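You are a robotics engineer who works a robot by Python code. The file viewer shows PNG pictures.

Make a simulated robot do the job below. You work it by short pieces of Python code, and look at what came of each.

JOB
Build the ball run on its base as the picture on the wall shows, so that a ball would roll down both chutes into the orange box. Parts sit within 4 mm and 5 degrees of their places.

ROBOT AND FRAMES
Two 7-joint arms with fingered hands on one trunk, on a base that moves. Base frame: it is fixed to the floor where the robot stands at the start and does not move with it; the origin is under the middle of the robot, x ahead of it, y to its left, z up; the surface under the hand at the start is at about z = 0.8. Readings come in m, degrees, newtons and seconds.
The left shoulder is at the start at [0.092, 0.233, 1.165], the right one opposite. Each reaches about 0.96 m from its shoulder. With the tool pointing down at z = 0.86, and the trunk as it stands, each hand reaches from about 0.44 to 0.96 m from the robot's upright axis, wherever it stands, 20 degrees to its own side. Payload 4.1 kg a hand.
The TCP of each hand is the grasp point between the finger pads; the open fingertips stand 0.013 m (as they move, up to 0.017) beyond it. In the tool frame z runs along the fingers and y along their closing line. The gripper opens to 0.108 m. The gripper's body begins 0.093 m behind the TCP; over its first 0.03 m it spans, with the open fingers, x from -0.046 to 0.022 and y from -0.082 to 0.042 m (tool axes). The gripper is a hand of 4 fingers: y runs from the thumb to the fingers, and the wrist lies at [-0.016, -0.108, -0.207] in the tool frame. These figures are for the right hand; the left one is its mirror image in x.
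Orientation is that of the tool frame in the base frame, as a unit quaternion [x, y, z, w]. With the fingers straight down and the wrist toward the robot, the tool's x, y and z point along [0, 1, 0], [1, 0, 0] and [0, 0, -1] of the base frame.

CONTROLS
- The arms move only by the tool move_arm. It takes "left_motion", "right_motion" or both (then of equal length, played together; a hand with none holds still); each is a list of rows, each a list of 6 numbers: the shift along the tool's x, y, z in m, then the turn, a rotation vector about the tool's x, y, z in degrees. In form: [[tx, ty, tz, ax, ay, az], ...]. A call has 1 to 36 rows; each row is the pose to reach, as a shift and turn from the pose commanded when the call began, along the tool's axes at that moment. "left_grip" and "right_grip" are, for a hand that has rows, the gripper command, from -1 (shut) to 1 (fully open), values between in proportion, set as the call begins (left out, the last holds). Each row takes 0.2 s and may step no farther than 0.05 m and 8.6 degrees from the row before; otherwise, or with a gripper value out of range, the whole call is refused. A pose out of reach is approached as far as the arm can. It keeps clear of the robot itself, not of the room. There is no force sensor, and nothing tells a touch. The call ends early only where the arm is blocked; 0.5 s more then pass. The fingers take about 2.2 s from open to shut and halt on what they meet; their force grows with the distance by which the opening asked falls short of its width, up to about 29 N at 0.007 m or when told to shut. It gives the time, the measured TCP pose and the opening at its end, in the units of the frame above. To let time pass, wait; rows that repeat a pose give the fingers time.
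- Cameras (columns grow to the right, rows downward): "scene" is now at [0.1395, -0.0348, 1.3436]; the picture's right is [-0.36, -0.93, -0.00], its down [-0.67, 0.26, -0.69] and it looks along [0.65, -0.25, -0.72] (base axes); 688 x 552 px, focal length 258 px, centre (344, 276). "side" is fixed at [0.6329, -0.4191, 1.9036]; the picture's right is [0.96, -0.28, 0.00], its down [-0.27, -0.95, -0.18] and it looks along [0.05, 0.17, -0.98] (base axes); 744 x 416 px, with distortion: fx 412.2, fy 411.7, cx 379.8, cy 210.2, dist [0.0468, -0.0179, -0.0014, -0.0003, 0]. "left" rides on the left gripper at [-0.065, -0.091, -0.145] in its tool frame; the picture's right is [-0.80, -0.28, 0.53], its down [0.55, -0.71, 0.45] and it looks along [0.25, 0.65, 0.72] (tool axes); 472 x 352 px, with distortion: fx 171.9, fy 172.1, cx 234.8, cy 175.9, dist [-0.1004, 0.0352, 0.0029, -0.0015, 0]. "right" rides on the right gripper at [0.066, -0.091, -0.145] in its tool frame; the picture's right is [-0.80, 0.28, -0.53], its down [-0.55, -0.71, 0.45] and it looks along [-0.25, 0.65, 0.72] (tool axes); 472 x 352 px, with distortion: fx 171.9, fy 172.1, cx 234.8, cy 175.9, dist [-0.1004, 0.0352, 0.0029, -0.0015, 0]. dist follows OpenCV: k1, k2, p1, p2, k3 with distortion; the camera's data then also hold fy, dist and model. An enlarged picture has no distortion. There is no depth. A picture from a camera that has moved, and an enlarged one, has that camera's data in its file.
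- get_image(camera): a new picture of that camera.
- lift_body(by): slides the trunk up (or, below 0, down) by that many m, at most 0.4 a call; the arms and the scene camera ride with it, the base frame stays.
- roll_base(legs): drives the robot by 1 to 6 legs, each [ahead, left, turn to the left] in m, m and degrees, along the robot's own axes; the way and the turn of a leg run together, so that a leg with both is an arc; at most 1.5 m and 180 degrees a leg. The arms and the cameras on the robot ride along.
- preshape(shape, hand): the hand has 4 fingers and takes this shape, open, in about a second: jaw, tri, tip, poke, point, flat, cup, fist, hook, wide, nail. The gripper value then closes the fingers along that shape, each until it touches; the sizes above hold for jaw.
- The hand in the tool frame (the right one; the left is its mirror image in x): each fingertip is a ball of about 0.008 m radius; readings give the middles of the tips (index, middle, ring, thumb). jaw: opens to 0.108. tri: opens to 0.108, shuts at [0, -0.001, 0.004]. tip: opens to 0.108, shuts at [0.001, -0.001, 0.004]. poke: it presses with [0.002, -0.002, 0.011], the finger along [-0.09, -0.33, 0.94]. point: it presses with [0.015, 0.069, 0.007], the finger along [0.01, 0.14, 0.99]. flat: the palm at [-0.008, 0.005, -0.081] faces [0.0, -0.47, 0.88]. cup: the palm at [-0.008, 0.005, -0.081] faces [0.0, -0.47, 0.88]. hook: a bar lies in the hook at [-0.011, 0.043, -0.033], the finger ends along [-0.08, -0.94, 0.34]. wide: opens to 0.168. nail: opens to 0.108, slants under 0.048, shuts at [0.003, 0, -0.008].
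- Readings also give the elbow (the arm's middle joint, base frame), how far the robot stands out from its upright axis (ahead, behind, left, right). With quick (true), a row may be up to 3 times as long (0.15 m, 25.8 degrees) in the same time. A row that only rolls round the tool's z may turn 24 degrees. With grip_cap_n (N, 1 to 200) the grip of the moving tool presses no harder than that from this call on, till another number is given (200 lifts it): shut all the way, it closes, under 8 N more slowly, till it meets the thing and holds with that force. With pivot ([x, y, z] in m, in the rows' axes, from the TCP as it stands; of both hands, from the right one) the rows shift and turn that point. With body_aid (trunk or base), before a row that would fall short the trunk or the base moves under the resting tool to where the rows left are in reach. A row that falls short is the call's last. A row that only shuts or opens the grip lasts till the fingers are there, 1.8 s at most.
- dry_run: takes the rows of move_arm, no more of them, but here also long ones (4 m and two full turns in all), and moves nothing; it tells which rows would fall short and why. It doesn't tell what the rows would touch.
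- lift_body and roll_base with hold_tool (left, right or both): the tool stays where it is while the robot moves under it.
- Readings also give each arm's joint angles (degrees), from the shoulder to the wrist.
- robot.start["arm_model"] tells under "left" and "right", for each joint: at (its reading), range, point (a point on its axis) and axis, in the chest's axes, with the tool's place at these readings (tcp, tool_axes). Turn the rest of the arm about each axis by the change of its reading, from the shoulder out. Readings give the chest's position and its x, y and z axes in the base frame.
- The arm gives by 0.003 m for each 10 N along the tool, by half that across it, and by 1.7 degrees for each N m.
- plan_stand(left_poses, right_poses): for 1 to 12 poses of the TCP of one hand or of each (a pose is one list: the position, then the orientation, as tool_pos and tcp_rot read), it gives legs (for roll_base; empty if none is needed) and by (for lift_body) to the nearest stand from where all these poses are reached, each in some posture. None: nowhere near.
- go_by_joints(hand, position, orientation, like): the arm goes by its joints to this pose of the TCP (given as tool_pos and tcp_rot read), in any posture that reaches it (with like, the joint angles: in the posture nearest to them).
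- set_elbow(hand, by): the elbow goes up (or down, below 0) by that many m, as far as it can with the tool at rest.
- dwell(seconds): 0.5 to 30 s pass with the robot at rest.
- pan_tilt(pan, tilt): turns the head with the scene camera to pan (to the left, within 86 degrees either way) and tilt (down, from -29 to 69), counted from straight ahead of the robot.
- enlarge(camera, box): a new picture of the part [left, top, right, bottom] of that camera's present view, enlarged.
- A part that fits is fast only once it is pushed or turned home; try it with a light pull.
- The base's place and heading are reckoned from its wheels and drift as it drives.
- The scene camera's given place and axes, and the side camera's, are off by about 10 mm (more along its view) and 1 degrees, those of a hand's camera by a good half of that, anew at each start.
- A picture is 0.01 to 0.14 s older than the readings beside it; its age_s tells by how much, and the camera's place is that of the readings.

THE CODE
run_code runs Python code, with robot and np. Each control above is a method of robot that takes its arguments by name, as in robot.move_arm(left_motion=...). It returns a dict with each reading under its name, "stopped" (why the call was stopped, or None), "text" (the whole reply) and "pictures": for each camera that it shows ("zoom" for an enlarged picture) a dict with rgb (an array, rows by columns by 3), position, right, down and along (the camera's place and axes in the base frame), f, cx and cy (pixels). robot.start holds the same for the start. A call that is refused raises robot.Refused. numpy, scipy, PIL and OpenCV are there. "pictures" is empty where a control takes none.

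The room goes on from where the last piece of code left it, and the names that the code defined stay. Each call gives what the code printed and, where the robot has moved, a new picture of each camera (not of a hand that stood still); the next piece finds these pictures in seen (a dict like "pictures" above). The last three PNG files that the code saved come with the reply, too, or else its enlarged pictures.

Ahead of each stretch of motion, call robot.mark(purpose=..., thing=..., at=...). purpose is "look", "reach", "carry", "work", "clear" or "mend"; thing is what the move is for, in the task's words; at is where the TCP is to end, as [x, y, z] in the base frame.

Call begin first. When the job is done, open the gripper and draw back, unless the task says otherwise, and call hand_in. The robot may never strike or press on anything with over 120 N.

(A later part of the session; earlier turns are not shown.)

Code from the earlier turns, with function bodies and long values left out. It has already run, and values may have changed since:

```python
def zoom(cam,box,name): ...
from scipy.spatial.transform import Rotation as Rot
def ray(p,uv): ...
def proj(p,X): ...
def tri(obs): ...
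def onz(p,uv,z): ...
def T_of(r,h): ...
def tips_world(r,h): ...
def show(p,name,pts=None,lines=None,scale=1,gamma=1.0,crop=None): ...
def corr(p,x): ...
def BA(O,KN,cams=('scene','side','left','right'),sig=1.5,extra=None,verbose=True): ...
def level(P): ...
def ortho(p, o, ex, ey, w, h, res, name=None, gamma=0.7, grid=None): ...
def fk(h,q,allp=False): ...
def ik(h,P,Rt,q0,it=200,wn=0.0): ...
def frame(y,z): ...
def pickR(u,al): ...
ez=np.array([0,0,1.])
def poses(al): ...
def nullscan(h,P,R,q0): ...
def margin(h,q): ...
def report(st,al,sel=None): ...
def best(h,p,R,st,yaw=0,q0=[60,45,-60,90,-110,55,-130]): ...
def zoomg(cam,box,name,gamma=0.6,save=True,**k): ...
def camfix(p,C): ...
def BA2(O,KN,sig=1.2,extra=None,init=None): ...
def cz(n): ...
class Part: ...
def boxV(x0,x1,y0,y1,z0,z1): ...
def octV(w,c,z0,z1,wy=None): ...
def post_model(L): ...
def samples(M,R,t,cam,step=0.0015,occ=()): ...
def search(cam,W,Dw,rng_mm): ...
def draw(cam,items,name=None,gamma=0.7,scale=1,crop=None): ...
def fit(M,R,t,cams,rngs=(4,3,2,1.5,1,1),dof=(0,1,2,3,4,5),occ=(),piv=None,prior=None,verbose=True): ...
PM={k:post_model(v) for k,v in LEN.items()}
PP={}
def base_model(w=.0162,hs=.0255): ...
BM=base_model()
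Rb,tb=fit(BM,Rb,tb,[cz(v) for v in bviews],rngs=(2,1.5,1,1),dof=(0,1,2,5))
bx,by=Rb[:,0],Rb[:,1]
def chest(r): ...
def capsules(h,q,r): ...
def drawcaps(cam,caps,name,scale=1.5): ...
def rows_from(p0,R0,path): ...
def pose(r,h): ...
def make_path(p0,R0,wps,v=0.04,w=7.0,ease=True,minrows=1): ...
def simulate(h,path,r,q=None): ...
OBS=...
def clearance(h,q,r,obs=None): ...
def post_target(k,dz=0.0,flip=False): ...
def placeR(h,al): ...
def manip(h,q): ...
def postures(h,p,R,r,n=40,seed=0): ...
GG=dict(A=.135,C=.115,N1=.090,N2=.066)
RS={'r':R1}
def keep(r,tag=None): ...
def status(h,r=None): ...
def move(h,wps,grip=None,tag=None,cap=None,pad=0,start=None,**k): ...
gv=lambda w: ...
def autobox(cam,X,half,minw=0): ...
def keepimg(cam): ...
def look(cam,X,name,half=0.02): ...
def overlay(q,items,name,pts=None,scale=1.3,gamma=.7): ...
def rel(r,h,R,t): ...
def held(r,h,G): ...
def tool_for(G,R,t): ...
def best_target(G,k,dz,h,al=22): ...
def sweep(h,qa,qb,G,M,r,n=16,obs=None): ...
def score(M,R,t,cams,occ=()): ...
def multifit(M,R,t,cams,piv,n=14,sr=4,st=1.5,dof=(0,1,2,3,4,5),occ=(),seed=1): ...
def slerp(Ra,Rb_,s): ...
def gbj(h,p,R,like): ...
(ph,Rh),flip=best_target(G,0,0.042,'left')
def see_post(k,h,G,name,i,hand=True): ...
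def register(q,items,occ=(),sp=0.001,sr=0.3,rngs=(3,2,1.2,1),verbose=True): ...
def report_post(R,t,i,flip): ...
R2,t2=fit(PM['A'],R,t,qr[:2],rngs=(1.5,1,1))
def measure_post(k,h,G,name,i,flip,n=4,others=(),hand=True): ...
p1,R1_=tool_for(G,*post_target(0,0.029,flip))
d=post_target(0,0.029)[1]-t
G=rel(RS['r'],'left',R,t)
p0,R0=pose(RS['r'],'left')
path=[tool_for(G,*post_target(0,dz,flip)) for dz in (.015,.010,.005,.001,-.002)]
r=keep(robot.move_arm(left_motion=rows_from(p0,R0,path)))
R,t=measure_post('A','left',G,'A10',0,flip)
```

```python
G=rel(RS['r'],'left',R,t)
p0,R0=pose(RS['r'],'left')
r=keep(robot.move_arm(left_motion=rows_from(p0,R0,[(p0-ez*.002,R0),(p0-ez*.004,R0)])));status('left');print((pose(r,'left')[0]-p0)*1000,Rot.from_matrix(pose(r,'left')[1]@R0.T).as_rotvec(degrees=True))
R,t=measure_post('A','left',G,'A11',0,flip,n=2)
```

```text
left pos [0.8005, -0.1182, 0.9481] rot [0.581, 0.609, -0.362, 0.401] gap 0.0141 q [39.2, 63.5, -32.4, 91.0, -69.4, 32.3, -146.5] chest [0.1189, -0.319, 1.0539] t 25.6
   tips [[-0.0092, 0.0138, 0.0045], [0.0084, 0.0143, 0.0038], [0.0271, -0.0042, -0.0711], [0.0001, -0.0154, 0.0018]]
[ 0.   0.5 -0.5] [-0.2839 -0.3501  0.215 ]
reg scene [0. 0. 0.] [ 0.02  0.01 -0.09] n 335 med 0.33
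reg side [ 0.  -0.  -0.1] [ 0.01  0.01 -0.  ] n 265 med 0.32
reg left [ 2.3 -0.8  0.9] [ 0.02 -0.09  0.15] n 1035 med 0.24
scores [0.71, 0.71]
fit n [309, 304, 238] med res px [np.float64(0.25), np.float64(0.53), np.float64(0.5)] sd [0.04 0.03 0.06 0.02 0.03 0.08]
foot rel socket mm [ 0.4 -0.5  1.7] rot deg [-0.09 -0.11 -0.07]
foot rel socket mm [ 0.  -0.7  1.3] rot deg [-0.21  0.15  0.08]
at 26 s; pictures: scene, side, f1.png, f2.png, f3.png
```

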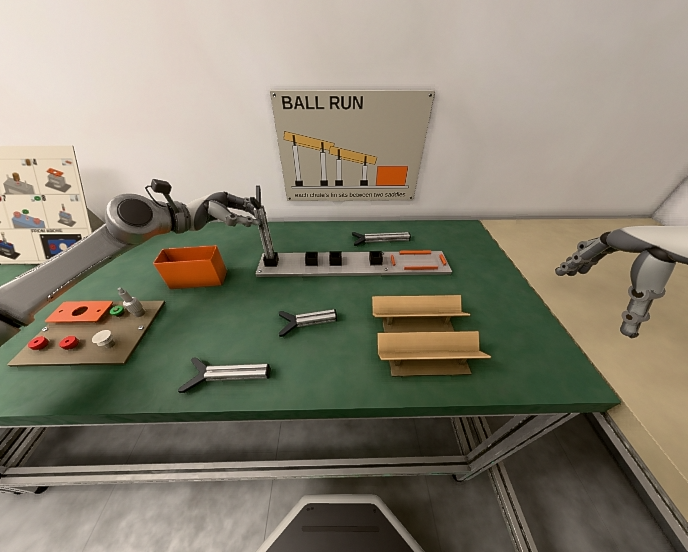

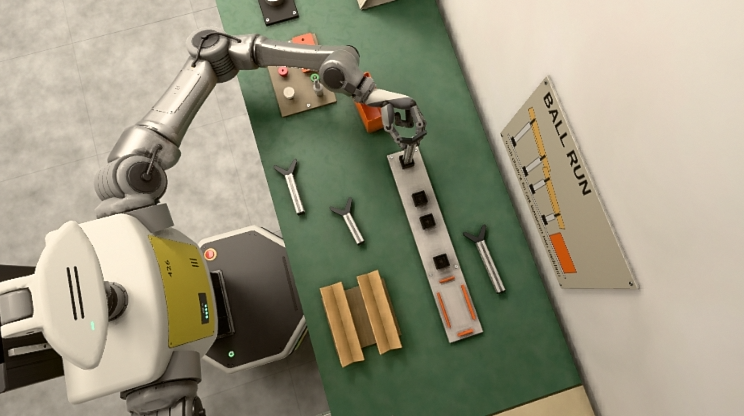

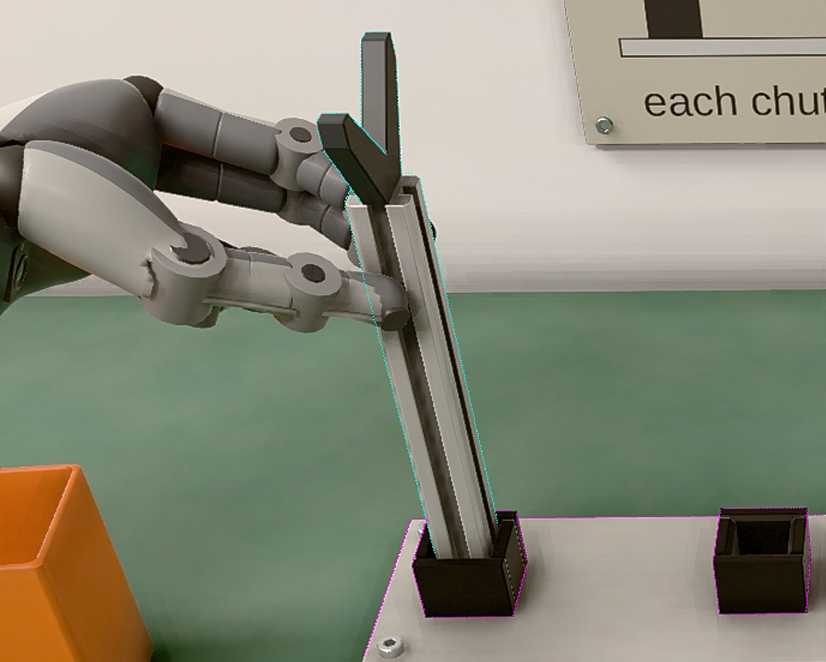

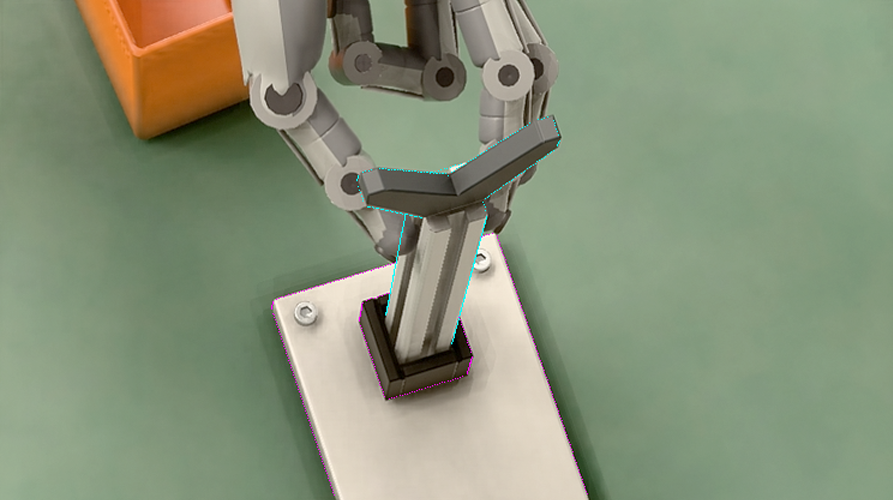

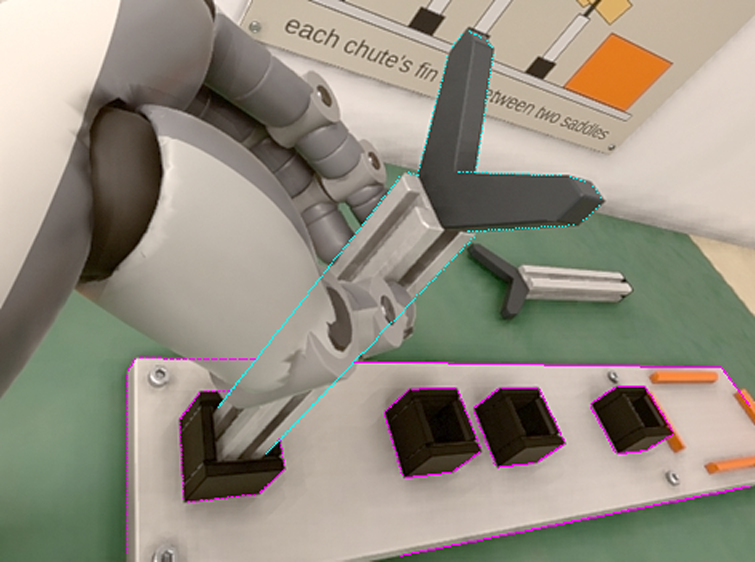

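```python
PP['A']=(R,t);r=RS['r'];c,Rc=chest(r)
OBS['postA']=(0.765,0.838,-0.137,-0.113,0.8,1.018)
def segdist(a,b,c_,d):
    s=np.linspace(0,1,12)[:,None];X=a+s*(b-a);Y=c_+s*(d-c_);return np.linalg.norm(X[:,None]-Y[None],axis=2).min()
def fullcaps(h,q,r):
    c,Rc=chest(r);p,Rt=fk(h,q);p=Rc@p+c;Rt=Rc@Rt;s=1 if h=='right' else -1
    return capsules(h,q,r)+[('palm',p+Rt@[-.012*s,-.03,-.12],p+Rt@[-.012*s,0,-.03],.05),('cam',p+Rt@[.03*s,-.1,-.17],p+Rt@[.066*s,-.091,-.145],.025)]
def armgap(ql,qr_,r):
    d={(a[0],b[0]):segdist(a[1],a[2],b[1],b[2])-a[3]-b[3] for a in fullcaps('left',ql,r) for b in fullcaps('right',qr_,r)};k=min(d,key=d.get);return round(d[k],3),k
p0,R0=pose(r,'left');D=frame(bx,-ez)
parks={}
for pk in ([0.745,0.056,1.0],[0.68,0.2,1.02],[0.62,0.28,1.02]):
    path=make_path(p0,R0,[(p0+by*.05+ez*.025,R0),(np.array(pk),D)]);sim=simulate('left',path,r);parks[tuple(pk)]=sim[-1][0]
    print(pk,sim[-1][0].round(0),min(clearance('left',q,r) for q,e in sim),capsules('left',sim[-1][0],r)[1][1].round(2))
GG.update(C=.102,N1=.085,N2=.066)
def pick_pose(k,al=22):
    Rp,tp_=PP[k];pg=tp_+Rp[:,2]*GG[k];pg[2]=.8165;return pg,pickR(Rp[:,2],al)
p0,R0=pose(r,'right');pg,Rg=pick_pose('C')
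path=make_path(p0,R0,[(pg+[-.03,-.02,.09],slerp(R0,Rg,.9)),(pg,Rg)]);sim=simulate('right',path,r)
for q,e in sim[::2]: print(q.round(0),round(e,4),clearance('right',q,r),capsules('right',q,r)[1][1].round(2))
print(robot.dry_run(right_motion=rows_from(p0,R0,path))['text'])
pg,Rg=pick_pose('N1')
for q in nullscan('right',Rc.T@(pg-c),Rc.T@Rg,[102,-6,-94,95,-113,98,-67])[::2]:
    print('N1',q.round(0),capsules('right',q,r)[1][1].round(2),[armgap(ql,q,r) for ql in parks.values()])
```

```text
[0.745, 0.056, 1.0] [  68.   83.  -45.   96. -100.   75. -149.] (np.float64(0.042), ('fore', 'peg')) [0.37 0.26 1.14]
[0.68, 0.2, 1.02] [  46.  102.  -33.   90.  -82.   65. -171.] (np.float64(0.041), ('fore', 'peg')) [0.25 0.28 1.18]
[0.62, 0.28, 1.02] [   3.   90.   25.   85.  -90.   81. -171.] (np.float64(0.041), ('fore', 'peg')) [0.21 0.3  1.09]
[  -7.  100.   29.  126.  -92.   73. -140.] 0.0002 (np.float64(0.231), ('upper', 'side table')) [ 0.21 -0.94  1.12]
[ -15.  130.   20.  120.  -84.   45. -134.] 0.0 (np.float64(0.227), ('hand', 'chutes')) [ 0.25 -0.86  1.28]
[ -30.  146.   28.  110.  -80.   37. -130.] 0.0002 (np.float64(0.215), ('hand', 'chutes')) [ 0.32 -0.79  1.33]
[ -59.  146.   66.   97.  -93.   56. -129.] 0.0156 (np.float64(0.212), ('hand', 'chutes')) [ 0.4  -0.79  1.25]
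[ -65.  146.   74.   86.  -96.   59. -130.] 0.1242 (np.float64(0.249), ('hand', 'chutes')) [ 0.41 -0.8   1.23]
[ -65.  146.   73.   79.  -97.   59. -130.] 0.2241 (np.float64(0.254), ('hand', 'wall')) [ 0.41 -0.8   1.23]
[ -65.  146.   71.   75.  -99.   58. -129.] 0.3007 (np.float64(0.241), ('hand', 'wall')) [ 0.41 -0.8   1.23]
[ -65.  146.   69.   73. -101.   57. -126.] 0.3562 (np.float64(0.235), ('hand', 'wall')) [ 0.41 -0.8   1.23]
[ -65.  146.   66.   74. -105.   54. -119.] 0.4032 (np.float64(0.232), ('hand', 'wall')) [ 0.41 -0.8   1.23]
every row is in reach
right fingertips at the last pose, as now bent (base frame): [[0.988, -0.415, 0.811], [0.99, -0.433, 0.818], [0.992, -0.448, 0.828], [0.868, -0.439, 0.819]]
N1 [ 103.  -11.  -78.   83. -115.  111.  -81.] [ 0.52 -0.33  1.08] [(np.float64(0.037), ('upper', 'drum')), (np.float64(0.061), ('upper', 'drum')), (np.float64(0.073), ('upper', 'drum'))]
N1 [ 111.  -10.  -84.   82. -106.  103.  -78.] [ 0.51 -0.32  1.12] [(np.float64(0.037), ('upper', 'drum')), (np.float64(0.061), ('upper', 'drum')), (np.float64(0.073), ('upper', 'drum'))]
N1 [119. -10. -90.  82. -98.  95. -76.] [ 0.5  -0.31  1.16] [(np.float64(0.037), ('upper', 'drum')), (np.float64(0.061), ('upper', 'drum')), (np.float64(0.073), ('upper', 'drum'))]
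N1 [127. -10. -97.  82. -89.  86. -76.] [ 0.48 -0.3   1.2 ] [(np.float64(0.037), ('upper', 'drum')), (np.float64(0.061), ('upper', 'drum')), (np.float64(0.073), ('upper', 'drum'))]
N1 [ 135.  -12. -103.   82.  -80.   77.  -76.] [ 0.45 -0.28  1.23] [(np.float64(0.037), ('upper', 'drum')), (np.float64(0.061), ('upper', 'drum')), (np.float64(0.073), ('upper', 'drum'))]
N1 [ 143.  -13. -109.   82.  -71.   69.  -79.] [ 0.41 -0.27  1.26] [(np.float64(0.037), ('upper', 'drum')), (np.float64(0.061), ('upper', 'drum')), (np.float64(0.073), ('upper', 'drum'))]
N1 [ 151.  -15. -114.   83.  -62.   61.  -82.] [ 0.37 -0.25  1.27] [(np.float64(0.037), ('upper', 'drum')), (np.float64(0.061), ('upper', 'drum')), (np.float64(0.073), ('upper', 'drum'))]
N1 [ 158.  -18. -119.   84.  -52.   54.  -87.] [ 0.34 -0.24  1.28] [(np.float64(0.037), ('upper', 'drum')), (np.float64(0.061), ('upper', 'drum')), (np.float64(0.073), ('upper', 'drum'))]
N1 [ 165.  -20. -123.   85.  -41.   48.  -93.] [ 0.3  -0.23  1.29] [(np.float64(0.037), ('upper', 'drum')), (np.float64(0.061), ('upper', 'drum')), (np.float64(0.073), ('upper', 'drum'))]
at 26 s; pictures: scene, side
```

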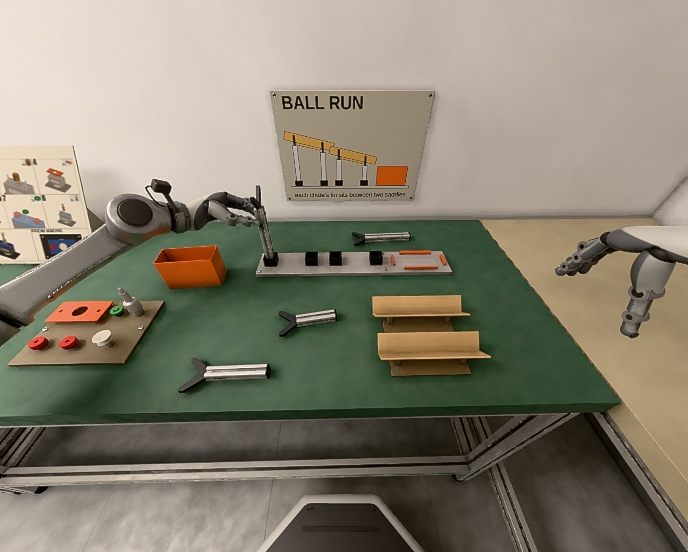

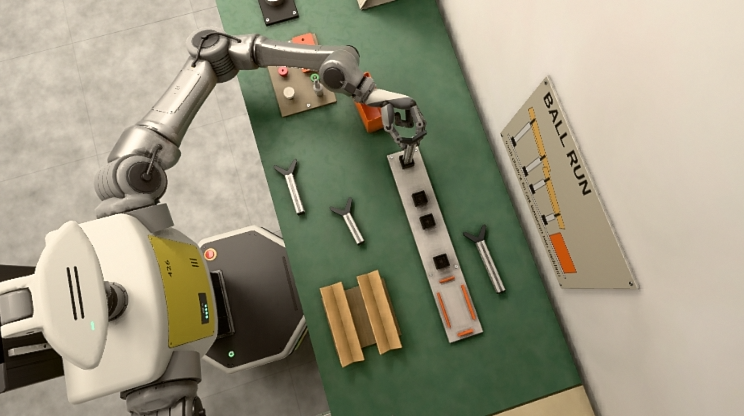

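```python
def release(h,wps,relief,grip,wait=3,**k):
    p0,R0=pose(RS['r'],h);cmd=p0-ez*relief   # the commanded pose lies this far below the measured one
    path=[(p0,R0)]*wait+make_path(p0,R0,wps,**k)
    r=keep(robot.move_arm(**{h+'_motion':rows_from(cmd,R0,path),h+'_grip':grip}));p,R=pose(r,h)
    print('rows',len(path),'err mm',((p-path[-1][0])*1000).round(1),'deg',Rot.from_matrix(R@path[-1][1].T).as_rotvec(degrees=True).round(2));status(h);return r
p0,R0=pose(RS['r'],'left');pk=np.array([0.725,0.11,1.01])
robot.mark(purpose='clear',thing='tallest post',at=pk.tolist())
r=release('left',[(p0+by*.055+ez*.025,R0),(pk,D)],0.006,gv(.07))
q1=look('scene',[tb,tb+ez*.2],'A12_scene');q2=look('side',[tb,tb+ez*.2],'A12_side',.04)
R,t=fit(PM['A'],*PP['A'],[q1,q2],occ=[(BM,Rb,tb)],rngs=(3,2,1.2,1));report_post(R,t,0,flip);PP['A']=(R,t)
```

```text
rows 17 err mm [ 1.6 -1.   2. ] deg [0.4  0.25 0.  ]
left pos [0.7266, 0.109, 1.012] rot [0.699, 0.716, 0.001, -0.004] gap 0.0677 q [61.4, 89.6, -39.1, 94.5, -95.0, 74.1, -156.0] chest [0.1192, -0.3172, 1.0528] t 29.5
   tips [[-0.0095, 0.0432, 0.0045], [0.0091, 0.0427, 0.0042], [0.0265, -0.0069, -0.0603], [0.0039, -0.0422, 0.002]]
fit n [317, 305] med res px [np.float64(0.23), np.float64(0.46)] sd [0.07 0.04 0.11 0.03 0.05 0.08]
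foot rel socket mm [ 0.3 -0.4  1.3] rot deg [-0.04  0.07 -0.03]
at 30 s; pictures: scene, left, side, 128_zoom.png, 130_zoom.png
```

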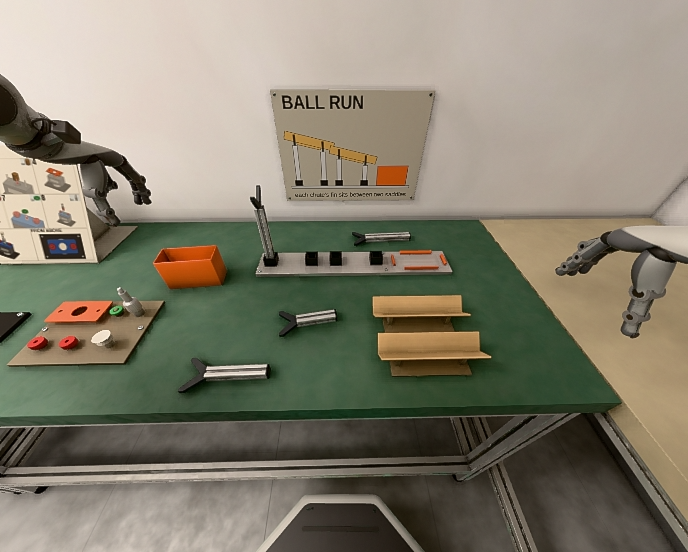

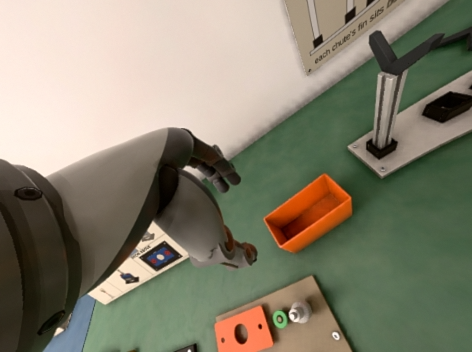

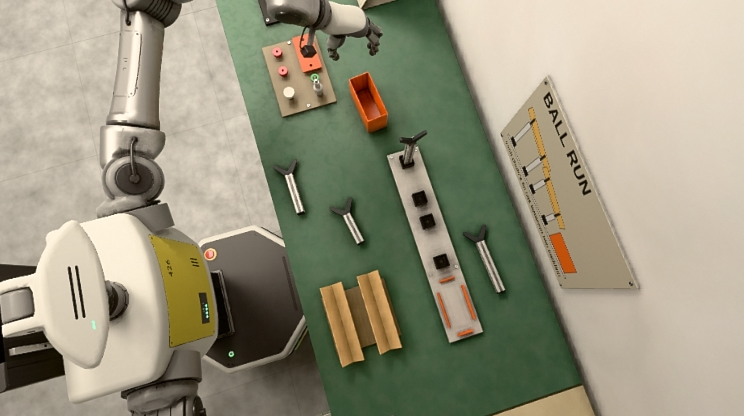

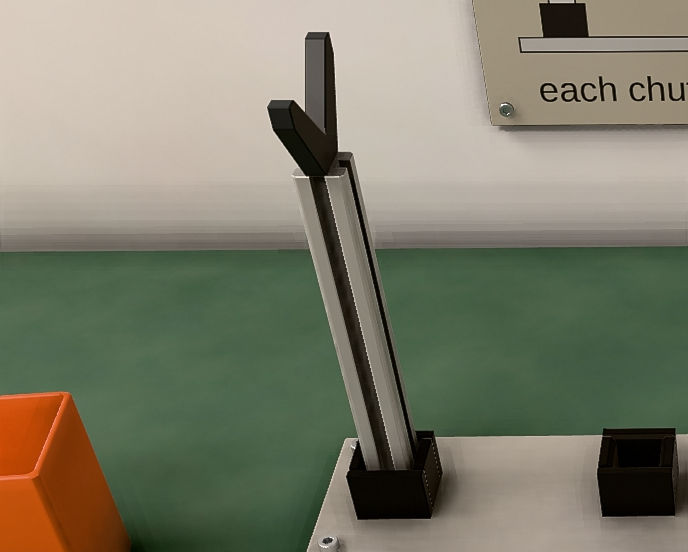

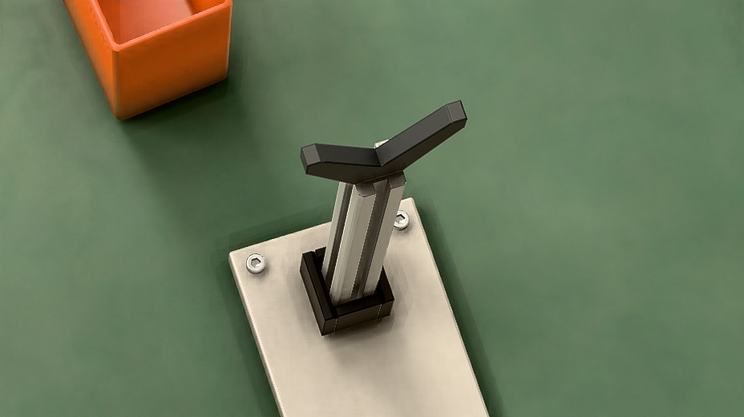

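```python
r=RS['r'];c,Rc=chest(r)
def carry_wps(k,pg,Rg,i,al=22,dz=.042):
    ph=post_target(i,dz)[1]+ez*GG[k]-by*0.006;Rh=placeR('right',al)
    return [(pg+ez*.03,Rg),(0.6*pg+0.4*ph+ez*.07,slerp(Rg,Rh,.3)),(0.2*pg+0.8*ph+ez*.035,slerp(Rg,Rh,.8)),(ph,Rh),(ph-ez*dz,Rh)]
for k,i,q0 in (('C',1,[90,33,-107,55,-110,48,-133]),('N1',2,[119,-10,-90,82,-98,95,-76]),('N2',3,[108,17,-111,108,-120,75,-74])):
    pg,Rg=pick_pose(k);print(k)
    for q in nullscan('right',Rc.T@(pg-c),Rc.T@Rg,q0)[::3]:
        sim=simulate('right',make_path(pg,Rg,carry_wps(k,pg,Rg,i)),r,q)
        print('  ',q.round(0),'el',capsules('right',q,r)[1][1][2].round(2),'->',sim[-1][0].round(0),'emax',round(max(e for _,e in sim),4),min(clearance('right',x,r) for x,e in sim[-8:]),'sv',round(min(manip('right',x) for x,e in sim[-6:]),3))
```

```text
C
   [  68.   22.  -34.   62. -162.   86. -159.] el 0.94 -> [  39.    4.   -1.   89. -130.   64. -138.] emax 0.0 (np.float64(-0.074), ('elbow', 'chutes')) sv 0.117
   [  74.   27.  -49.   60. -149.   81. -151.] el 0.98 -> [  43.   18.  -17.   88. -121.   52. -126.] emax 0.0 (np.float64(-0.074), ('elbow', 'table')) sv 0.095
   [  81.   30.  -66.   58. -136.   75. -145.] el 1.03 -> [  50.   31.  -34.   88. -114.   38. -115.] emax 0.0 (np.float64(-0.02), ('elbow', 'table')) sv 0.07
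   [  89.   31.  -82.   56. -123.   68. -139.] el 1.07 -> [  60.   41.  -53.   88. -109.   24. -104.] emax 0.0 (np.float64(0.054), ('elbow', 'table')) sv 0.045
   [  96.   30.  -99.   55. -110.   61. -136.] el 1.11 -> [  72.   46.  -71.   88. -111.   13.  -88.] emax 0.0001 (np.float64(0.072), ('hand', 'sockets')) sv 0.03
   [ 103.   27. -116.   54.  -97.   52. -134.] el 1.14 -> [  78.   47.  -78.   89. -118.   10.  -75.] emax 0.0001 (np.float64(0.072), ('hand', 'sockets')) sv 0.017
   [ 108.   23. -131.   54.  -82.   44. -134.] el 1.17 -> [  91.   47. -105.   88.  -67.  -12. -114.] emax 0.0 (np.float64(0.072), ('hand', 'sockets')) sv 0.03
N1
   [ 103.  -10.  -78.   83. -116.  112.  -81.] el 1.07 -> [  51.   44.  -45.   88.  -96.   26. -123.] emax 0.0001 (np.float64(0.018), ('elbow', 'table')) sv 0.05
   [ 115.  -10.  -87.   82. -102.   99.  -77.] el 1.14 -> [  62.   51.  -66.   88.  -83.   11. -123.] emax 0.0002 (np.float64(0.056), ('hand', 'sockets')) sv 0.028
   [127. -10. -96.  82. -89.  86. -75.] el 1.2 -> [  87.   54.  -99.   89. -103.   -7.  -82.] emax 0.0001 (np.float64(0.056), ('hand', 'sockets')) sv 0.021
   [ 139.  -12. -105.   82.  -76.   73.  -77.] el 1.24 -> [  83.   54.  -89.   92. -135.    1.  -53.] emax 0.0 (np.float64(0.056), ('hand', 'sockets')) sv 0.05
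   [ 151.  -15. -114.   83.  -62.   61.  -82.] el 1.27 -> [  84.   54.  -88.   95. -153.    4.  -35.] emax 0.0002 (np.float64(0.056), ('hand', 'sockets')) sv 0.068
   [ 161.  -19. -121.   85.  -47.   51.  -89.] el 1.29 -> [  67.   53.  -76.   89.  -71.    5. -131.] emax 0.0693 (np.float64(0.056), ('hand', 'sockets')) sv 0.025
N2
   [ 158.  -13. -144.  101.  -58.   20.  -94.] el 1.31 -> [  97.   58. -122.   87. -111.  -26.  -68.] emax 0.0003 (np.float64(0.05), ('drum', 'chutes')) sv 0.045
   [ 151.   -7. -137.  100.  -73.   31.  -84.] el 1.32 -> [  97.   58. -122.   87. -111.  -26.  -68.] emax 0.0002 (np.float64(0.05), ('drum', 'chutes')) sv 0.045
   [ 142.    1. -128.  100.  -85.   45.  -80.] el 1.31 -> [ 101.   56. -129.   86. -105.  -31.  -70.] emax 0.0001 (np.float64(0.05), ('drum', 'chutes')) sv 0.043
   [ 132.    8. -118.  101.  -95.   59.  -80.] el 1.28 -> [  49.   58.  -59.   89.  -48.   16. -165.] emax 0.0002 (np.float64(0.036), ('drum', 'table')) sv 0.039
   [ 121.   13. -107.  101. -104.   74.  -83.] el 1.23 -> [  49.   57.  -57.   89.  -51.   16. -163.] emax 0.0001 (np.float64(0.037), ('drum', 'table')) sv 0.038
   [ 109.   16.  -95.  102. -113.   87.  -87.] el 1.17 -> [  47.   56.  -52.   88.  -57.   19. -158.] emax 0.0002 (np.float64(0.039), ('elbow', 'side table')) sv 0.046
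   [  97.   17.  -83.  103. -122.  100.  -94.] el 1.1 -> [  42.   51.  -41.   86.  -70.   27. -151.] emax 0.0001 (np.float64(0.007), ('elbow', 'side table')) sv 0.065
   [  86.   16.  -72.  104. -133.  111. -103.] el 1.02 -> [  36.   41.  -24.   85.  -86.   40. -147.] emax 0.0 (np.float64(-0.047), ('elbow', 'table')) sv 0.085
at 30 s; pictures: none, as the robot has not moved
```

```python
pg,Rg=pick_pose('C');pre=pg+[-.015,-.01,.085]
qb,e,_=ik('right',Rc.T@(pre-c),Rc.T@Rg,[96,34,-88,60,-114,70,-137]);print(qb.round(0),e)
print(simulate('right',make_path(pre,Rg,[(pg,Rg)]),r,qb)[-1][0].round(0))
qa=np.array(r['right_joint angles'])
for s in np.linspace(0,1,9):
    q=qa+s*(qb-qa);print((Rc@fk('right',q)[0]+c).round(3),clearance('right',q,r))
robot.mark(purpose='reach',thing='second-tallest post',at=pg.tolist())
keep(robot.preshape(shape='tri',hand='right'))
r=gbj('right',pre,Rg,qb)
q1=look('scene',[PP['C'][1],pg+[0,.09,.09]],'C1_scene');q2=look('right',[PP['C'][1],pg+[0,.07,0]],'C1_hand',.04)
tp=tips_world(r,'right')
overlay(q1,[(PM['C'],*PP['C']),(BM,Rb,tb)],'f1',tp);overlay(q2,[(PM['C'],*PP['C']),(BM,Rb,tb)],'f2',tp,scale=2)
```

```text
[  98.   36.  -88.   62. -113.   71. -140.] 5.057726719482556e-06
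[  92.   30.  -90.   56. -117.   65. -138.]
[ 0.522 -0.7    0.98 ] (np.float64(0.188), ('elbow', 'side table'))
[ 0.575 -0.707  0.959] (np.float64(0.138), ('elbow', 'side table'))
[ 0.632 -0.69   0.93 ] (np.float64(0.1), ('elbow', 'side table'))
[ 0.69  -0.649  0.898] (np.float64(0.079), ('elbow', 'side table'))
[ 0.742 -0.589  0.87 ] (np.float64(0.078), ('elbow', 'side table'))
[ 0.785 -0.524  0.849] (np.float64(0.099), ('elbow', 'side table'))
[ 0.822 -0.472  0.84 ] (np.float64(0.118), ('hand', 'sockets'))
[ 0.863 -0.442  0.852] (np.float64(0.113), ('hand', 'sockets'))
[ 0.912 -0.437  0.901] (np.float64(0.151), ('hand', 'wall'))
err mm [0.6 1.4 0. ] [0.05 0.01 0.12]
right pos [0.9127, -0.4355, 0.9015] rot [0.665, 0.722, -0.129, 0.14] gap 0.1055 q [98.0, 37.1, -87.0, 63.8, -114.4, 71.5, -138.8] chest [0.1212, -0.3149, 1.0534] t 35.1
   tips [[0.0102, 0.0606, 0.0032], [-0.0107, 0.062, 0.004], [-0.0269, -0.0078, -0.0593], [-0.0071, -0.0608, 0.0017]]
at 35 s; pictures: scene, right, side, f1.png, f2.png
```

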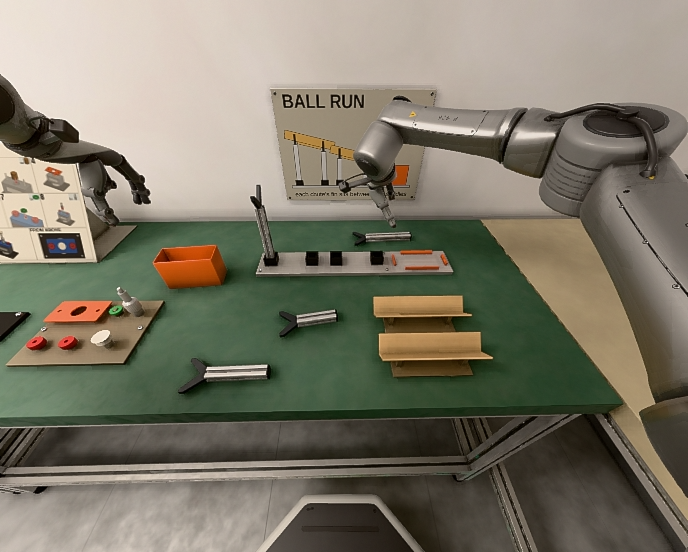

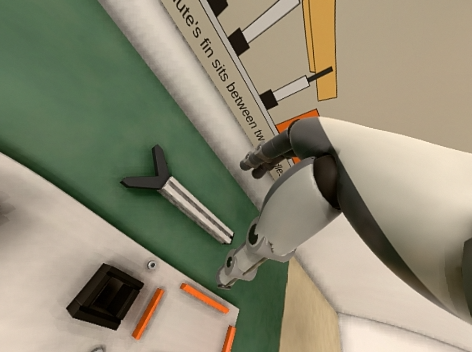

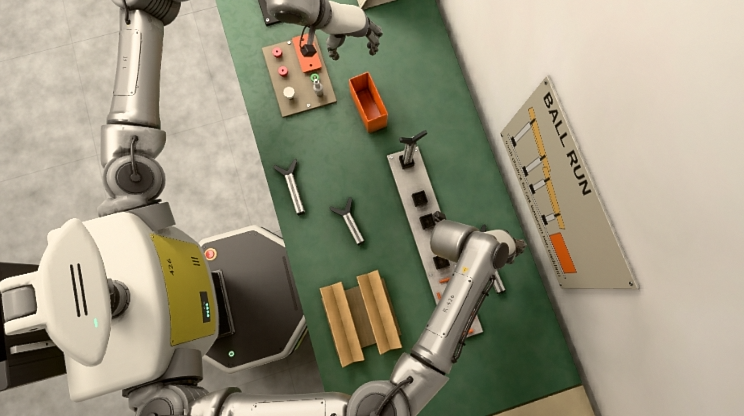

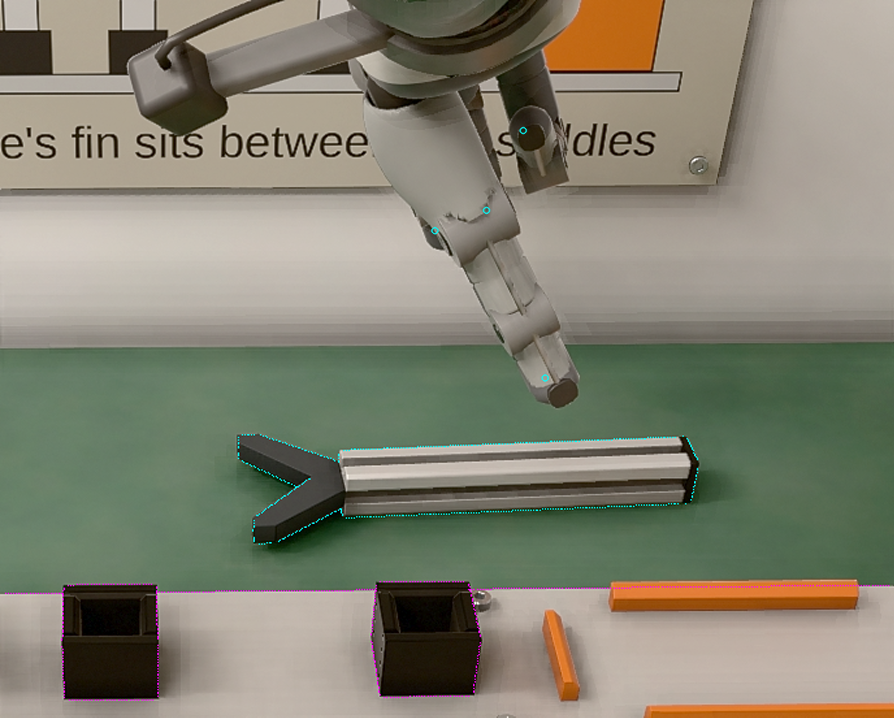

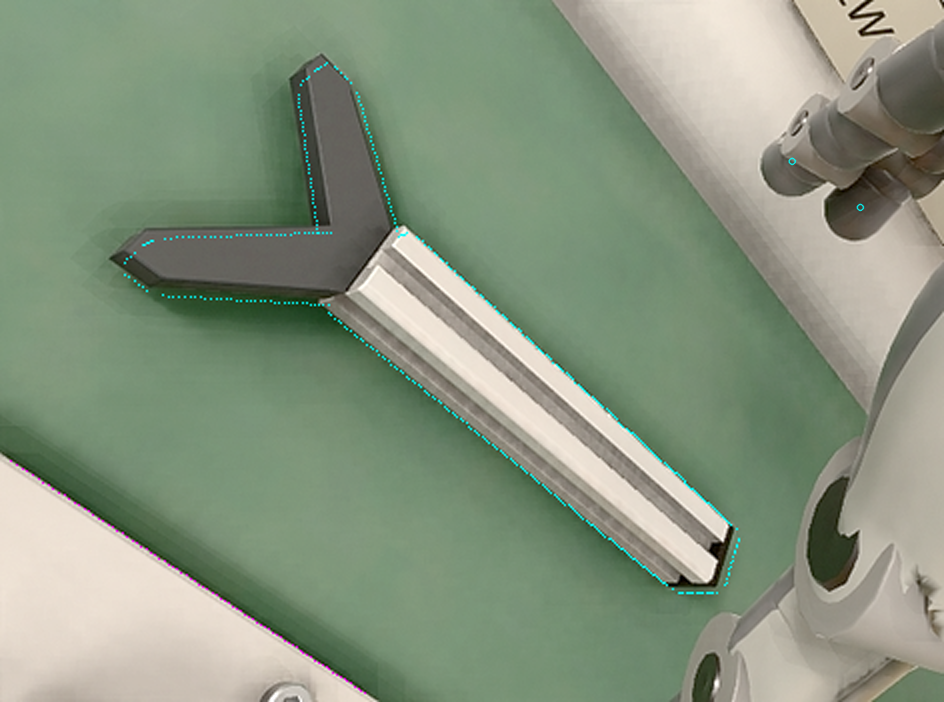

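```python
pg,Rg=pick_pose('C');pg=pg+PP['C'][0][:,2]*0.003
r=move('right',[(pg+[0,0,.03],Rg),(pg,Rg)],grip=gv(.046),v=0.018)
def check_pick(k,h,name):
    tp=tips_world(RS['r'],h);R,t=PP[k];g=t+R[:,2]*GG[k]
    q1=look('scene',[t,g+R[:,2]*.08+ez*.03],name+'_scene');q2=look(h,[g-R[:,2]*.02,g+R[:,2]*.06],name+'_hand',.035)
    print('tips in post frame mm',((tp-t)@R*1000).round(1).tolist())
    R2,t2=fit(PM[k],R,t,[q2],rngs=(4,3,2,1.2),dof=(0,1,5));print('hand cam shift of grasp point mm',((t2+R2[:,2]*GG[k]-g)*1000).round(1))
    overlay(q1,[(PM[k],R,t),(BM,Rb,tb)],'f1',tp);overlay(q2,[(PM[k],R,t),(BM,Rb,tb)],'f2',tp,scale=2)
check_pick('C','right','C2')
```

```text
rows 7 err mm [ 0.9 -1.9  0.9] deg [-0.11  0.    0.12]
right pos [0.9278, -0.4258, 0.8174] rot [0.665, 0.722, -0.13, 0.141] gap 0.0453 q [92.4, 31.3, -89.3, 57.8, -118.2, 66.0, -136.3] chest [0.1212, -0.3148, 1.0534] t 37.0
   tips [[0.0093, 0.0296, 0.0041], [-0.0098, 0.0301, 0.0045], [-0.0268, -0.0076, -0.0588], [-0.0029, -0.0311, 0.0035]]
tips in post frame mm [[-30.4, 0.0, 110.2], [-30.9, 6.8, 92.3], [6.8, 71.9, 100.3], [30.3, 5.2, 99.0]]
fit n [223] med res px [np.float64(0.54)] sd [0.08 0.06 0.06]
hand cam shift of grasp point mm [-1.7  2.   0. ]
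at 37 s; pictures: scene, right, side, f1.png, f2.png
```

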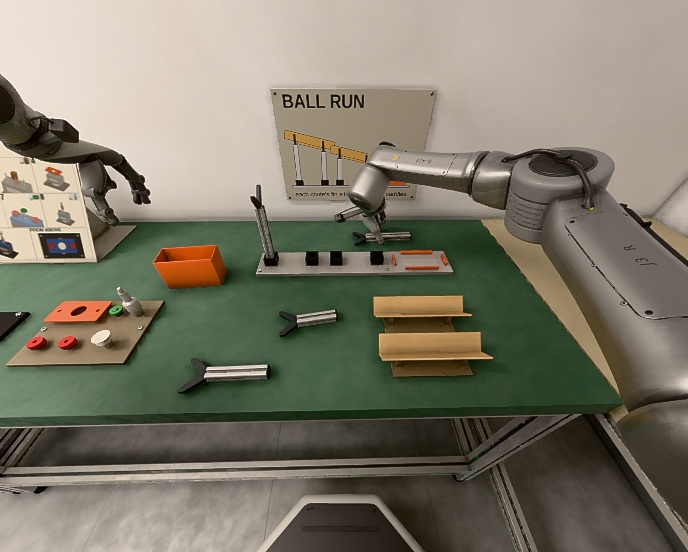

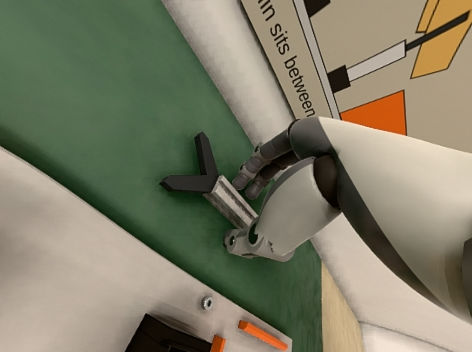

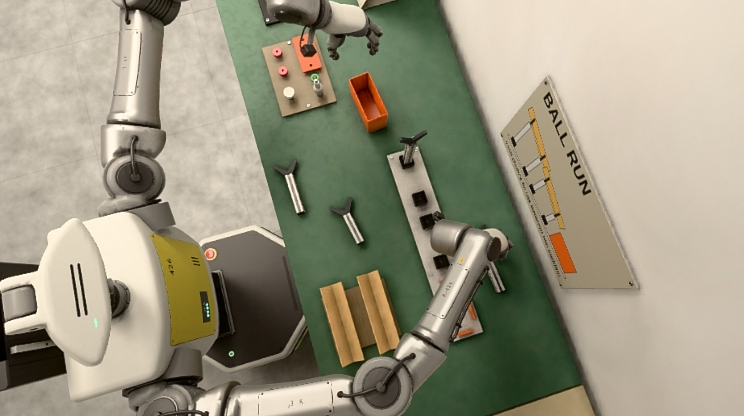

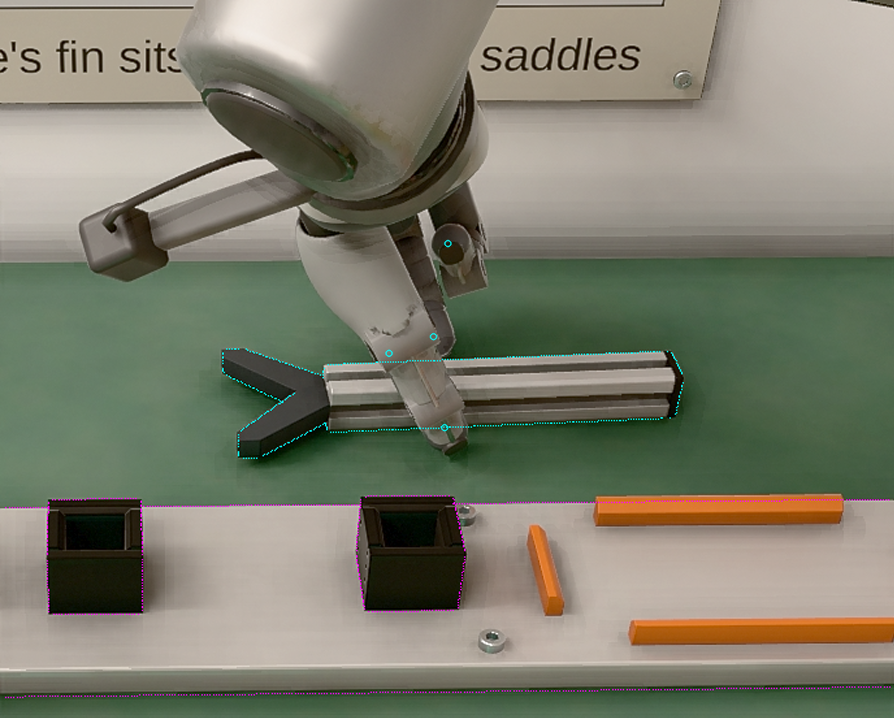

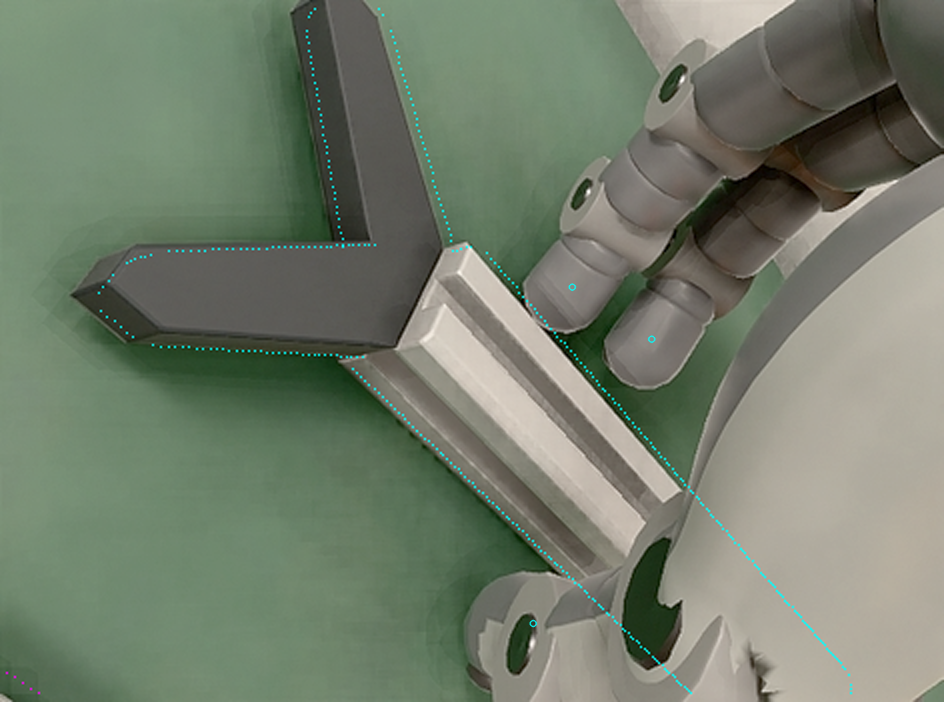

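```python
def grasp(h,d,n=6,cap=None):
    p0,R0=pose(RS['r'],h);row=np.r_[R0.T@np.array(d),0,0,0].tolist();a={h+'_motion':[row]*n,h+'_grip':-1}
    if cap: a['grip_cap_n']=cap
    r=keep(robot.move_arm(**a));status(h);return r
r=grasp('right',[-.001,0,-.0008])
q1=look('scene',[PP['C'][1],pg+[0,.08,.03]],'C3_scene');q2=look('right',[pg-by*.02,pg+by*.06],'C3_hand',.035)
R,t=multifit(PM['C'],*PP['C'],[q1],[0,0,.1],n=3,sr=1.5,dof=(0,1,5));print(t-PP['C'][1],Rot.from_matrix(R@PP['C'][0].T).as_rotvec(degrees=True))
G=rel(r,'right',R,t);overlay(q2,[(PM['C'],R,t)],'f1',tips_world(r,'right'),scale=2)
def plan_carry(k,h,G,i,dz=.044,lift=.07):
    r=RS['r'];p0,R0=pose(r,h);(ph,Rh),flip=best_target(G,i,dz,h)
    wps=[(p0+ez*.03,R0),(0.65*p0+0.35*ph+ez*lift,slerp(R0,Rh,.3)),(0.2*p0+0.8*ph+ez*.035,slerp(R0,Rh,.8)),(ph,Rh)]
    return wps,flip
def check_carry(h,G,M,wps,extra=(),every=2,**k):
    r=RS['r'];p0,R0=pose(r,h);path=make_path(p0,R0,wps,**k)+list(extra);sim=simulate(h,path,r);V=np.vstack([p.V for p in M])
    V=np.vstack([V]+[(a+b)/2 for p in M for a,b,_,_ in p.E]);o='left' if h=='right' else 'right'
    for j,((p,R),(q,e)) in enumerate(zip(path,sim)):
        if j%every and j<len(path)-2: continue
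        W=(V@G[0].T+G[1])@R.T+p;d={}
        for k_,B in OBS.items():
            lo=np.array(B[0::2]);hi=np.array(B[1::2]);d[k_]=np.linalg.norm(np.maximum(0,np.maximum(lo-W,W-hi)),axis=1).min()
        k_=min(d,key=d.get);qq={h:q,o:np.array(r[o+'_joint angles'])}
        print(j,p.round(3),q.round(0),'e%.3f'%e,'part:',k_,d[k_].round(3),'arm:',*clearance(h,q,r),'other arm',*armgap(qq['left'],qq['right'],r))
wps,flip=plan_carry('C','right',G,1)
check_carry('right',G,PM['C'],wps,extra=[(wps[-1][0]-ez*.044,wps[-1][1])])
```

```text
right pos [0.9277, -0.4257, 0.8177] rot [0.665, 0.721, -0.13, 0.142] gap 0.0182 q [92.4, 31.3, -89.3, 57.9, -118.3, 66.0, -136.1] chest [0.1209, -0.3148, 1.0534] t 38.7
   tips [[0.0083, 0.0132, 0.0045], [-0.0105, 0.0146, 0.0039], [-0.0268, -0.0076, -0.0588], [-0.0007, -0.0214, 0.0032]]
scores [0.61, 0.61, 0.61]
fit n [328] med res px [np.float64(0.49)] sd [0.08 0.07 0.06]
[-0.0022 -0.0004  0.    ] [0.     0.     1.1153]
0 [ 0.928 -0.426  0.837] [  93.   32.  -89.   57. -117.   66. -138.] e0.000 part: table 0.02 arm: 0.094 ('hand', 'sockets') other arm 0.348 ('upper', 'upper')
2 [ 0.923 -0.419  0.876] [  94.   35.  -85.   59. -113.   66. -139.] e0.000 part: table 0.047 arm: 0.133 ('hand', 'sockets') other arm 0.348 ('upper', 'upper')
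4 [ 0.904 -0.39   0.915] [  95.   39.  -80.   64. -107.   66. -136.] e0.000 part: table 0.068 arm: 0.156 ('hand', 'wall') other arm 0.348 ('upper', 'upper')
6 [ 0.883 -0.357  0.94 ] [  93.   42.  -76.   69. -103.   62. -130.] e0.000 part: sockets 0.063 arm: 0.176 ('hand', 'wall') other arm 0.347 ('cam', 'cam')
8 [ 0.867 -0.332  0.952] [  89.   45.  -71.   74. -100.   56. -124.] e0.000 part: sockets 0.046 arm: 0.191 ('hand', 'wall') other arm 0.348 ('cam', 'cam')
10 [ 0.852 -0.309  0.961] [  84.   47.  -67.   78.  -97.   49. -119.] e0.000 part: sockets 0.033 arm: 0.184 ('hand', 'sockets') other arm 0.349 ('upper', 'upper')
12 [ 0.838 -0.287  0.965] [  79.   48.  -64.   82.  -97.   40. -113.] e0.000 part: sockets 0.025 arm: 0.167 ('hand', 'sockets') other arm 0.35 ('upper', 'upper')
14 [ 0.825 -0.266  0.965] [  74.   47.  -61.   85.  -99.   32. -107.] e0.000 part: sockets 0.022 arm: 0.145 ('hand', 'sockets') other arm 0.341 ('palm', 'palm')
16 [ 0.813 -0.249  0.961] [  70.   46.  -60.   87. -102.   26. -101.] e0.000 part: sockets 0.019 arm: 0.124 ('elbow', 'table') other arm 0.324 ('palm', 'palm')
17 [ 0.809 -0.242  0.959] [  69.   45.  -59.   88. -104.   23.  -99.] e0.000 part: sockets 0.018 arm: 0.113 ('elbow', 'table') other arm 0.317 ('palm', 'palm')
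18 [ 0.809 -0.242  0.915] [  65.   44.  -61.   87. -105.   20. -101.] e0.000 part: sockets 0.0 arm: 0.073 ('hand', 'sockets') other arm 0.328 ('palm', 'palm')
at 39 s; pictures: scene, right, side, f1.png
```

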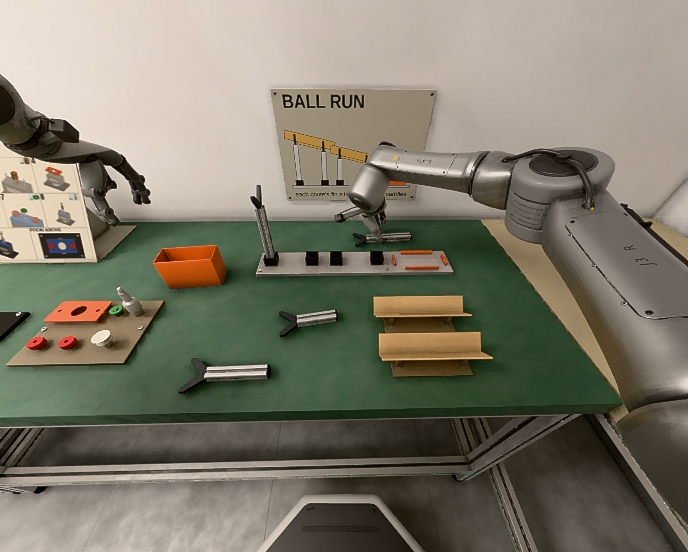

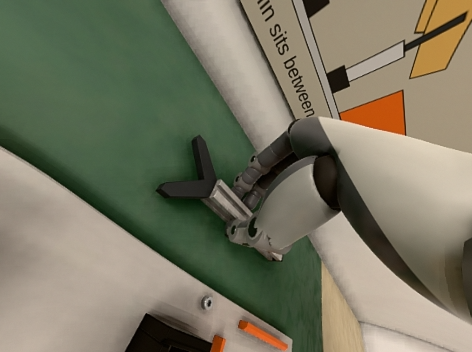

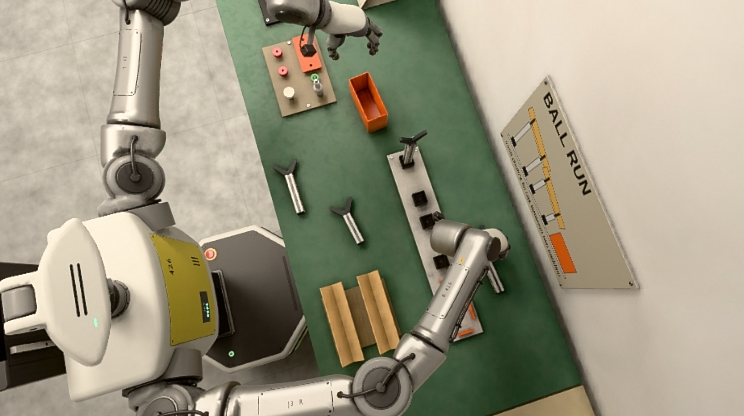

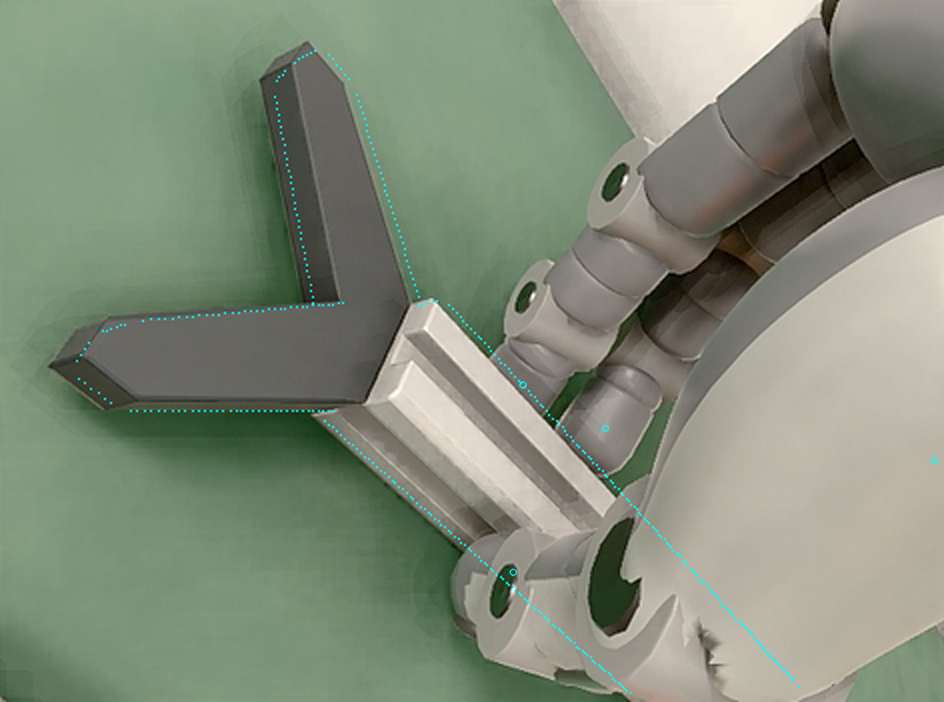

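```python
robot.mark(purpose='carry',thing='second-tallest post to the second socket',at=(wps[-1][0]-ez*.044).tolist())
wps[2]=(wps[2][0]+ez*.008,wps[2][1])
r=move('right',wps)
print(clearance('right',np.array(r['right_joint angles']),r))
R,t=measure_post('C','right',G,'C4',1,flip,n=8,others=[(PM['A'],*PP['A'])])
```

```text
rows 18 err mm [-0.9  1.2 -0.9] deg [ 0.07  0.18 -0.37]
right pos [0.8081, -0.241, 0.9582] rot [0.586, 0.587, 0.385, -0.404] gap 0.0135 q [70.2, 45.7, -59.9, 90.0, -107.5, 23.6, -93.3] chest [0.1217, -0.3152, 1.0481] t 42.8
   tips [[0.0102, 0.0119, 0.0045], [-0.0094, 0.0124, 0.0032], [-0.0261, -0.0049, -0.071], [-0.0003, -0.0164, 0.0019]]
(np.float64(0.117), ('elbow', 'table'))
reg scene [-0.   0.   0.5] [ 0.01  0.   -0.05] n 787 med 0.29
reg side [-0.   0.  -3.6] [-0.01 -0.01  0.  ] n 513 med 0.3
reg right [-0.1 -1.3  0.9] [ 0.22  0.21 -0.13] n 632 med 0.25
scores [0.69, 0.69, 0.69, 0.67, 0.66, 0.59]
fit n [325, 281, 271] med res px [np.float64(0.54), np.float64(0.3), np.float64(0.39)] sd [0.05 0.03 0.07 0.02 0.03 0.08]
foot rel socket mm [ 3.9  0.7 45.1] rot deg [ 0.34 -1.21  1.26]
foot rel socket mm [ 3.7  0.7 45.1] rot deg [ 0.32 -1.06  1.35]
at 43 s; pictures: scene, right, side, f1.png, f2.png, f3.png
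```

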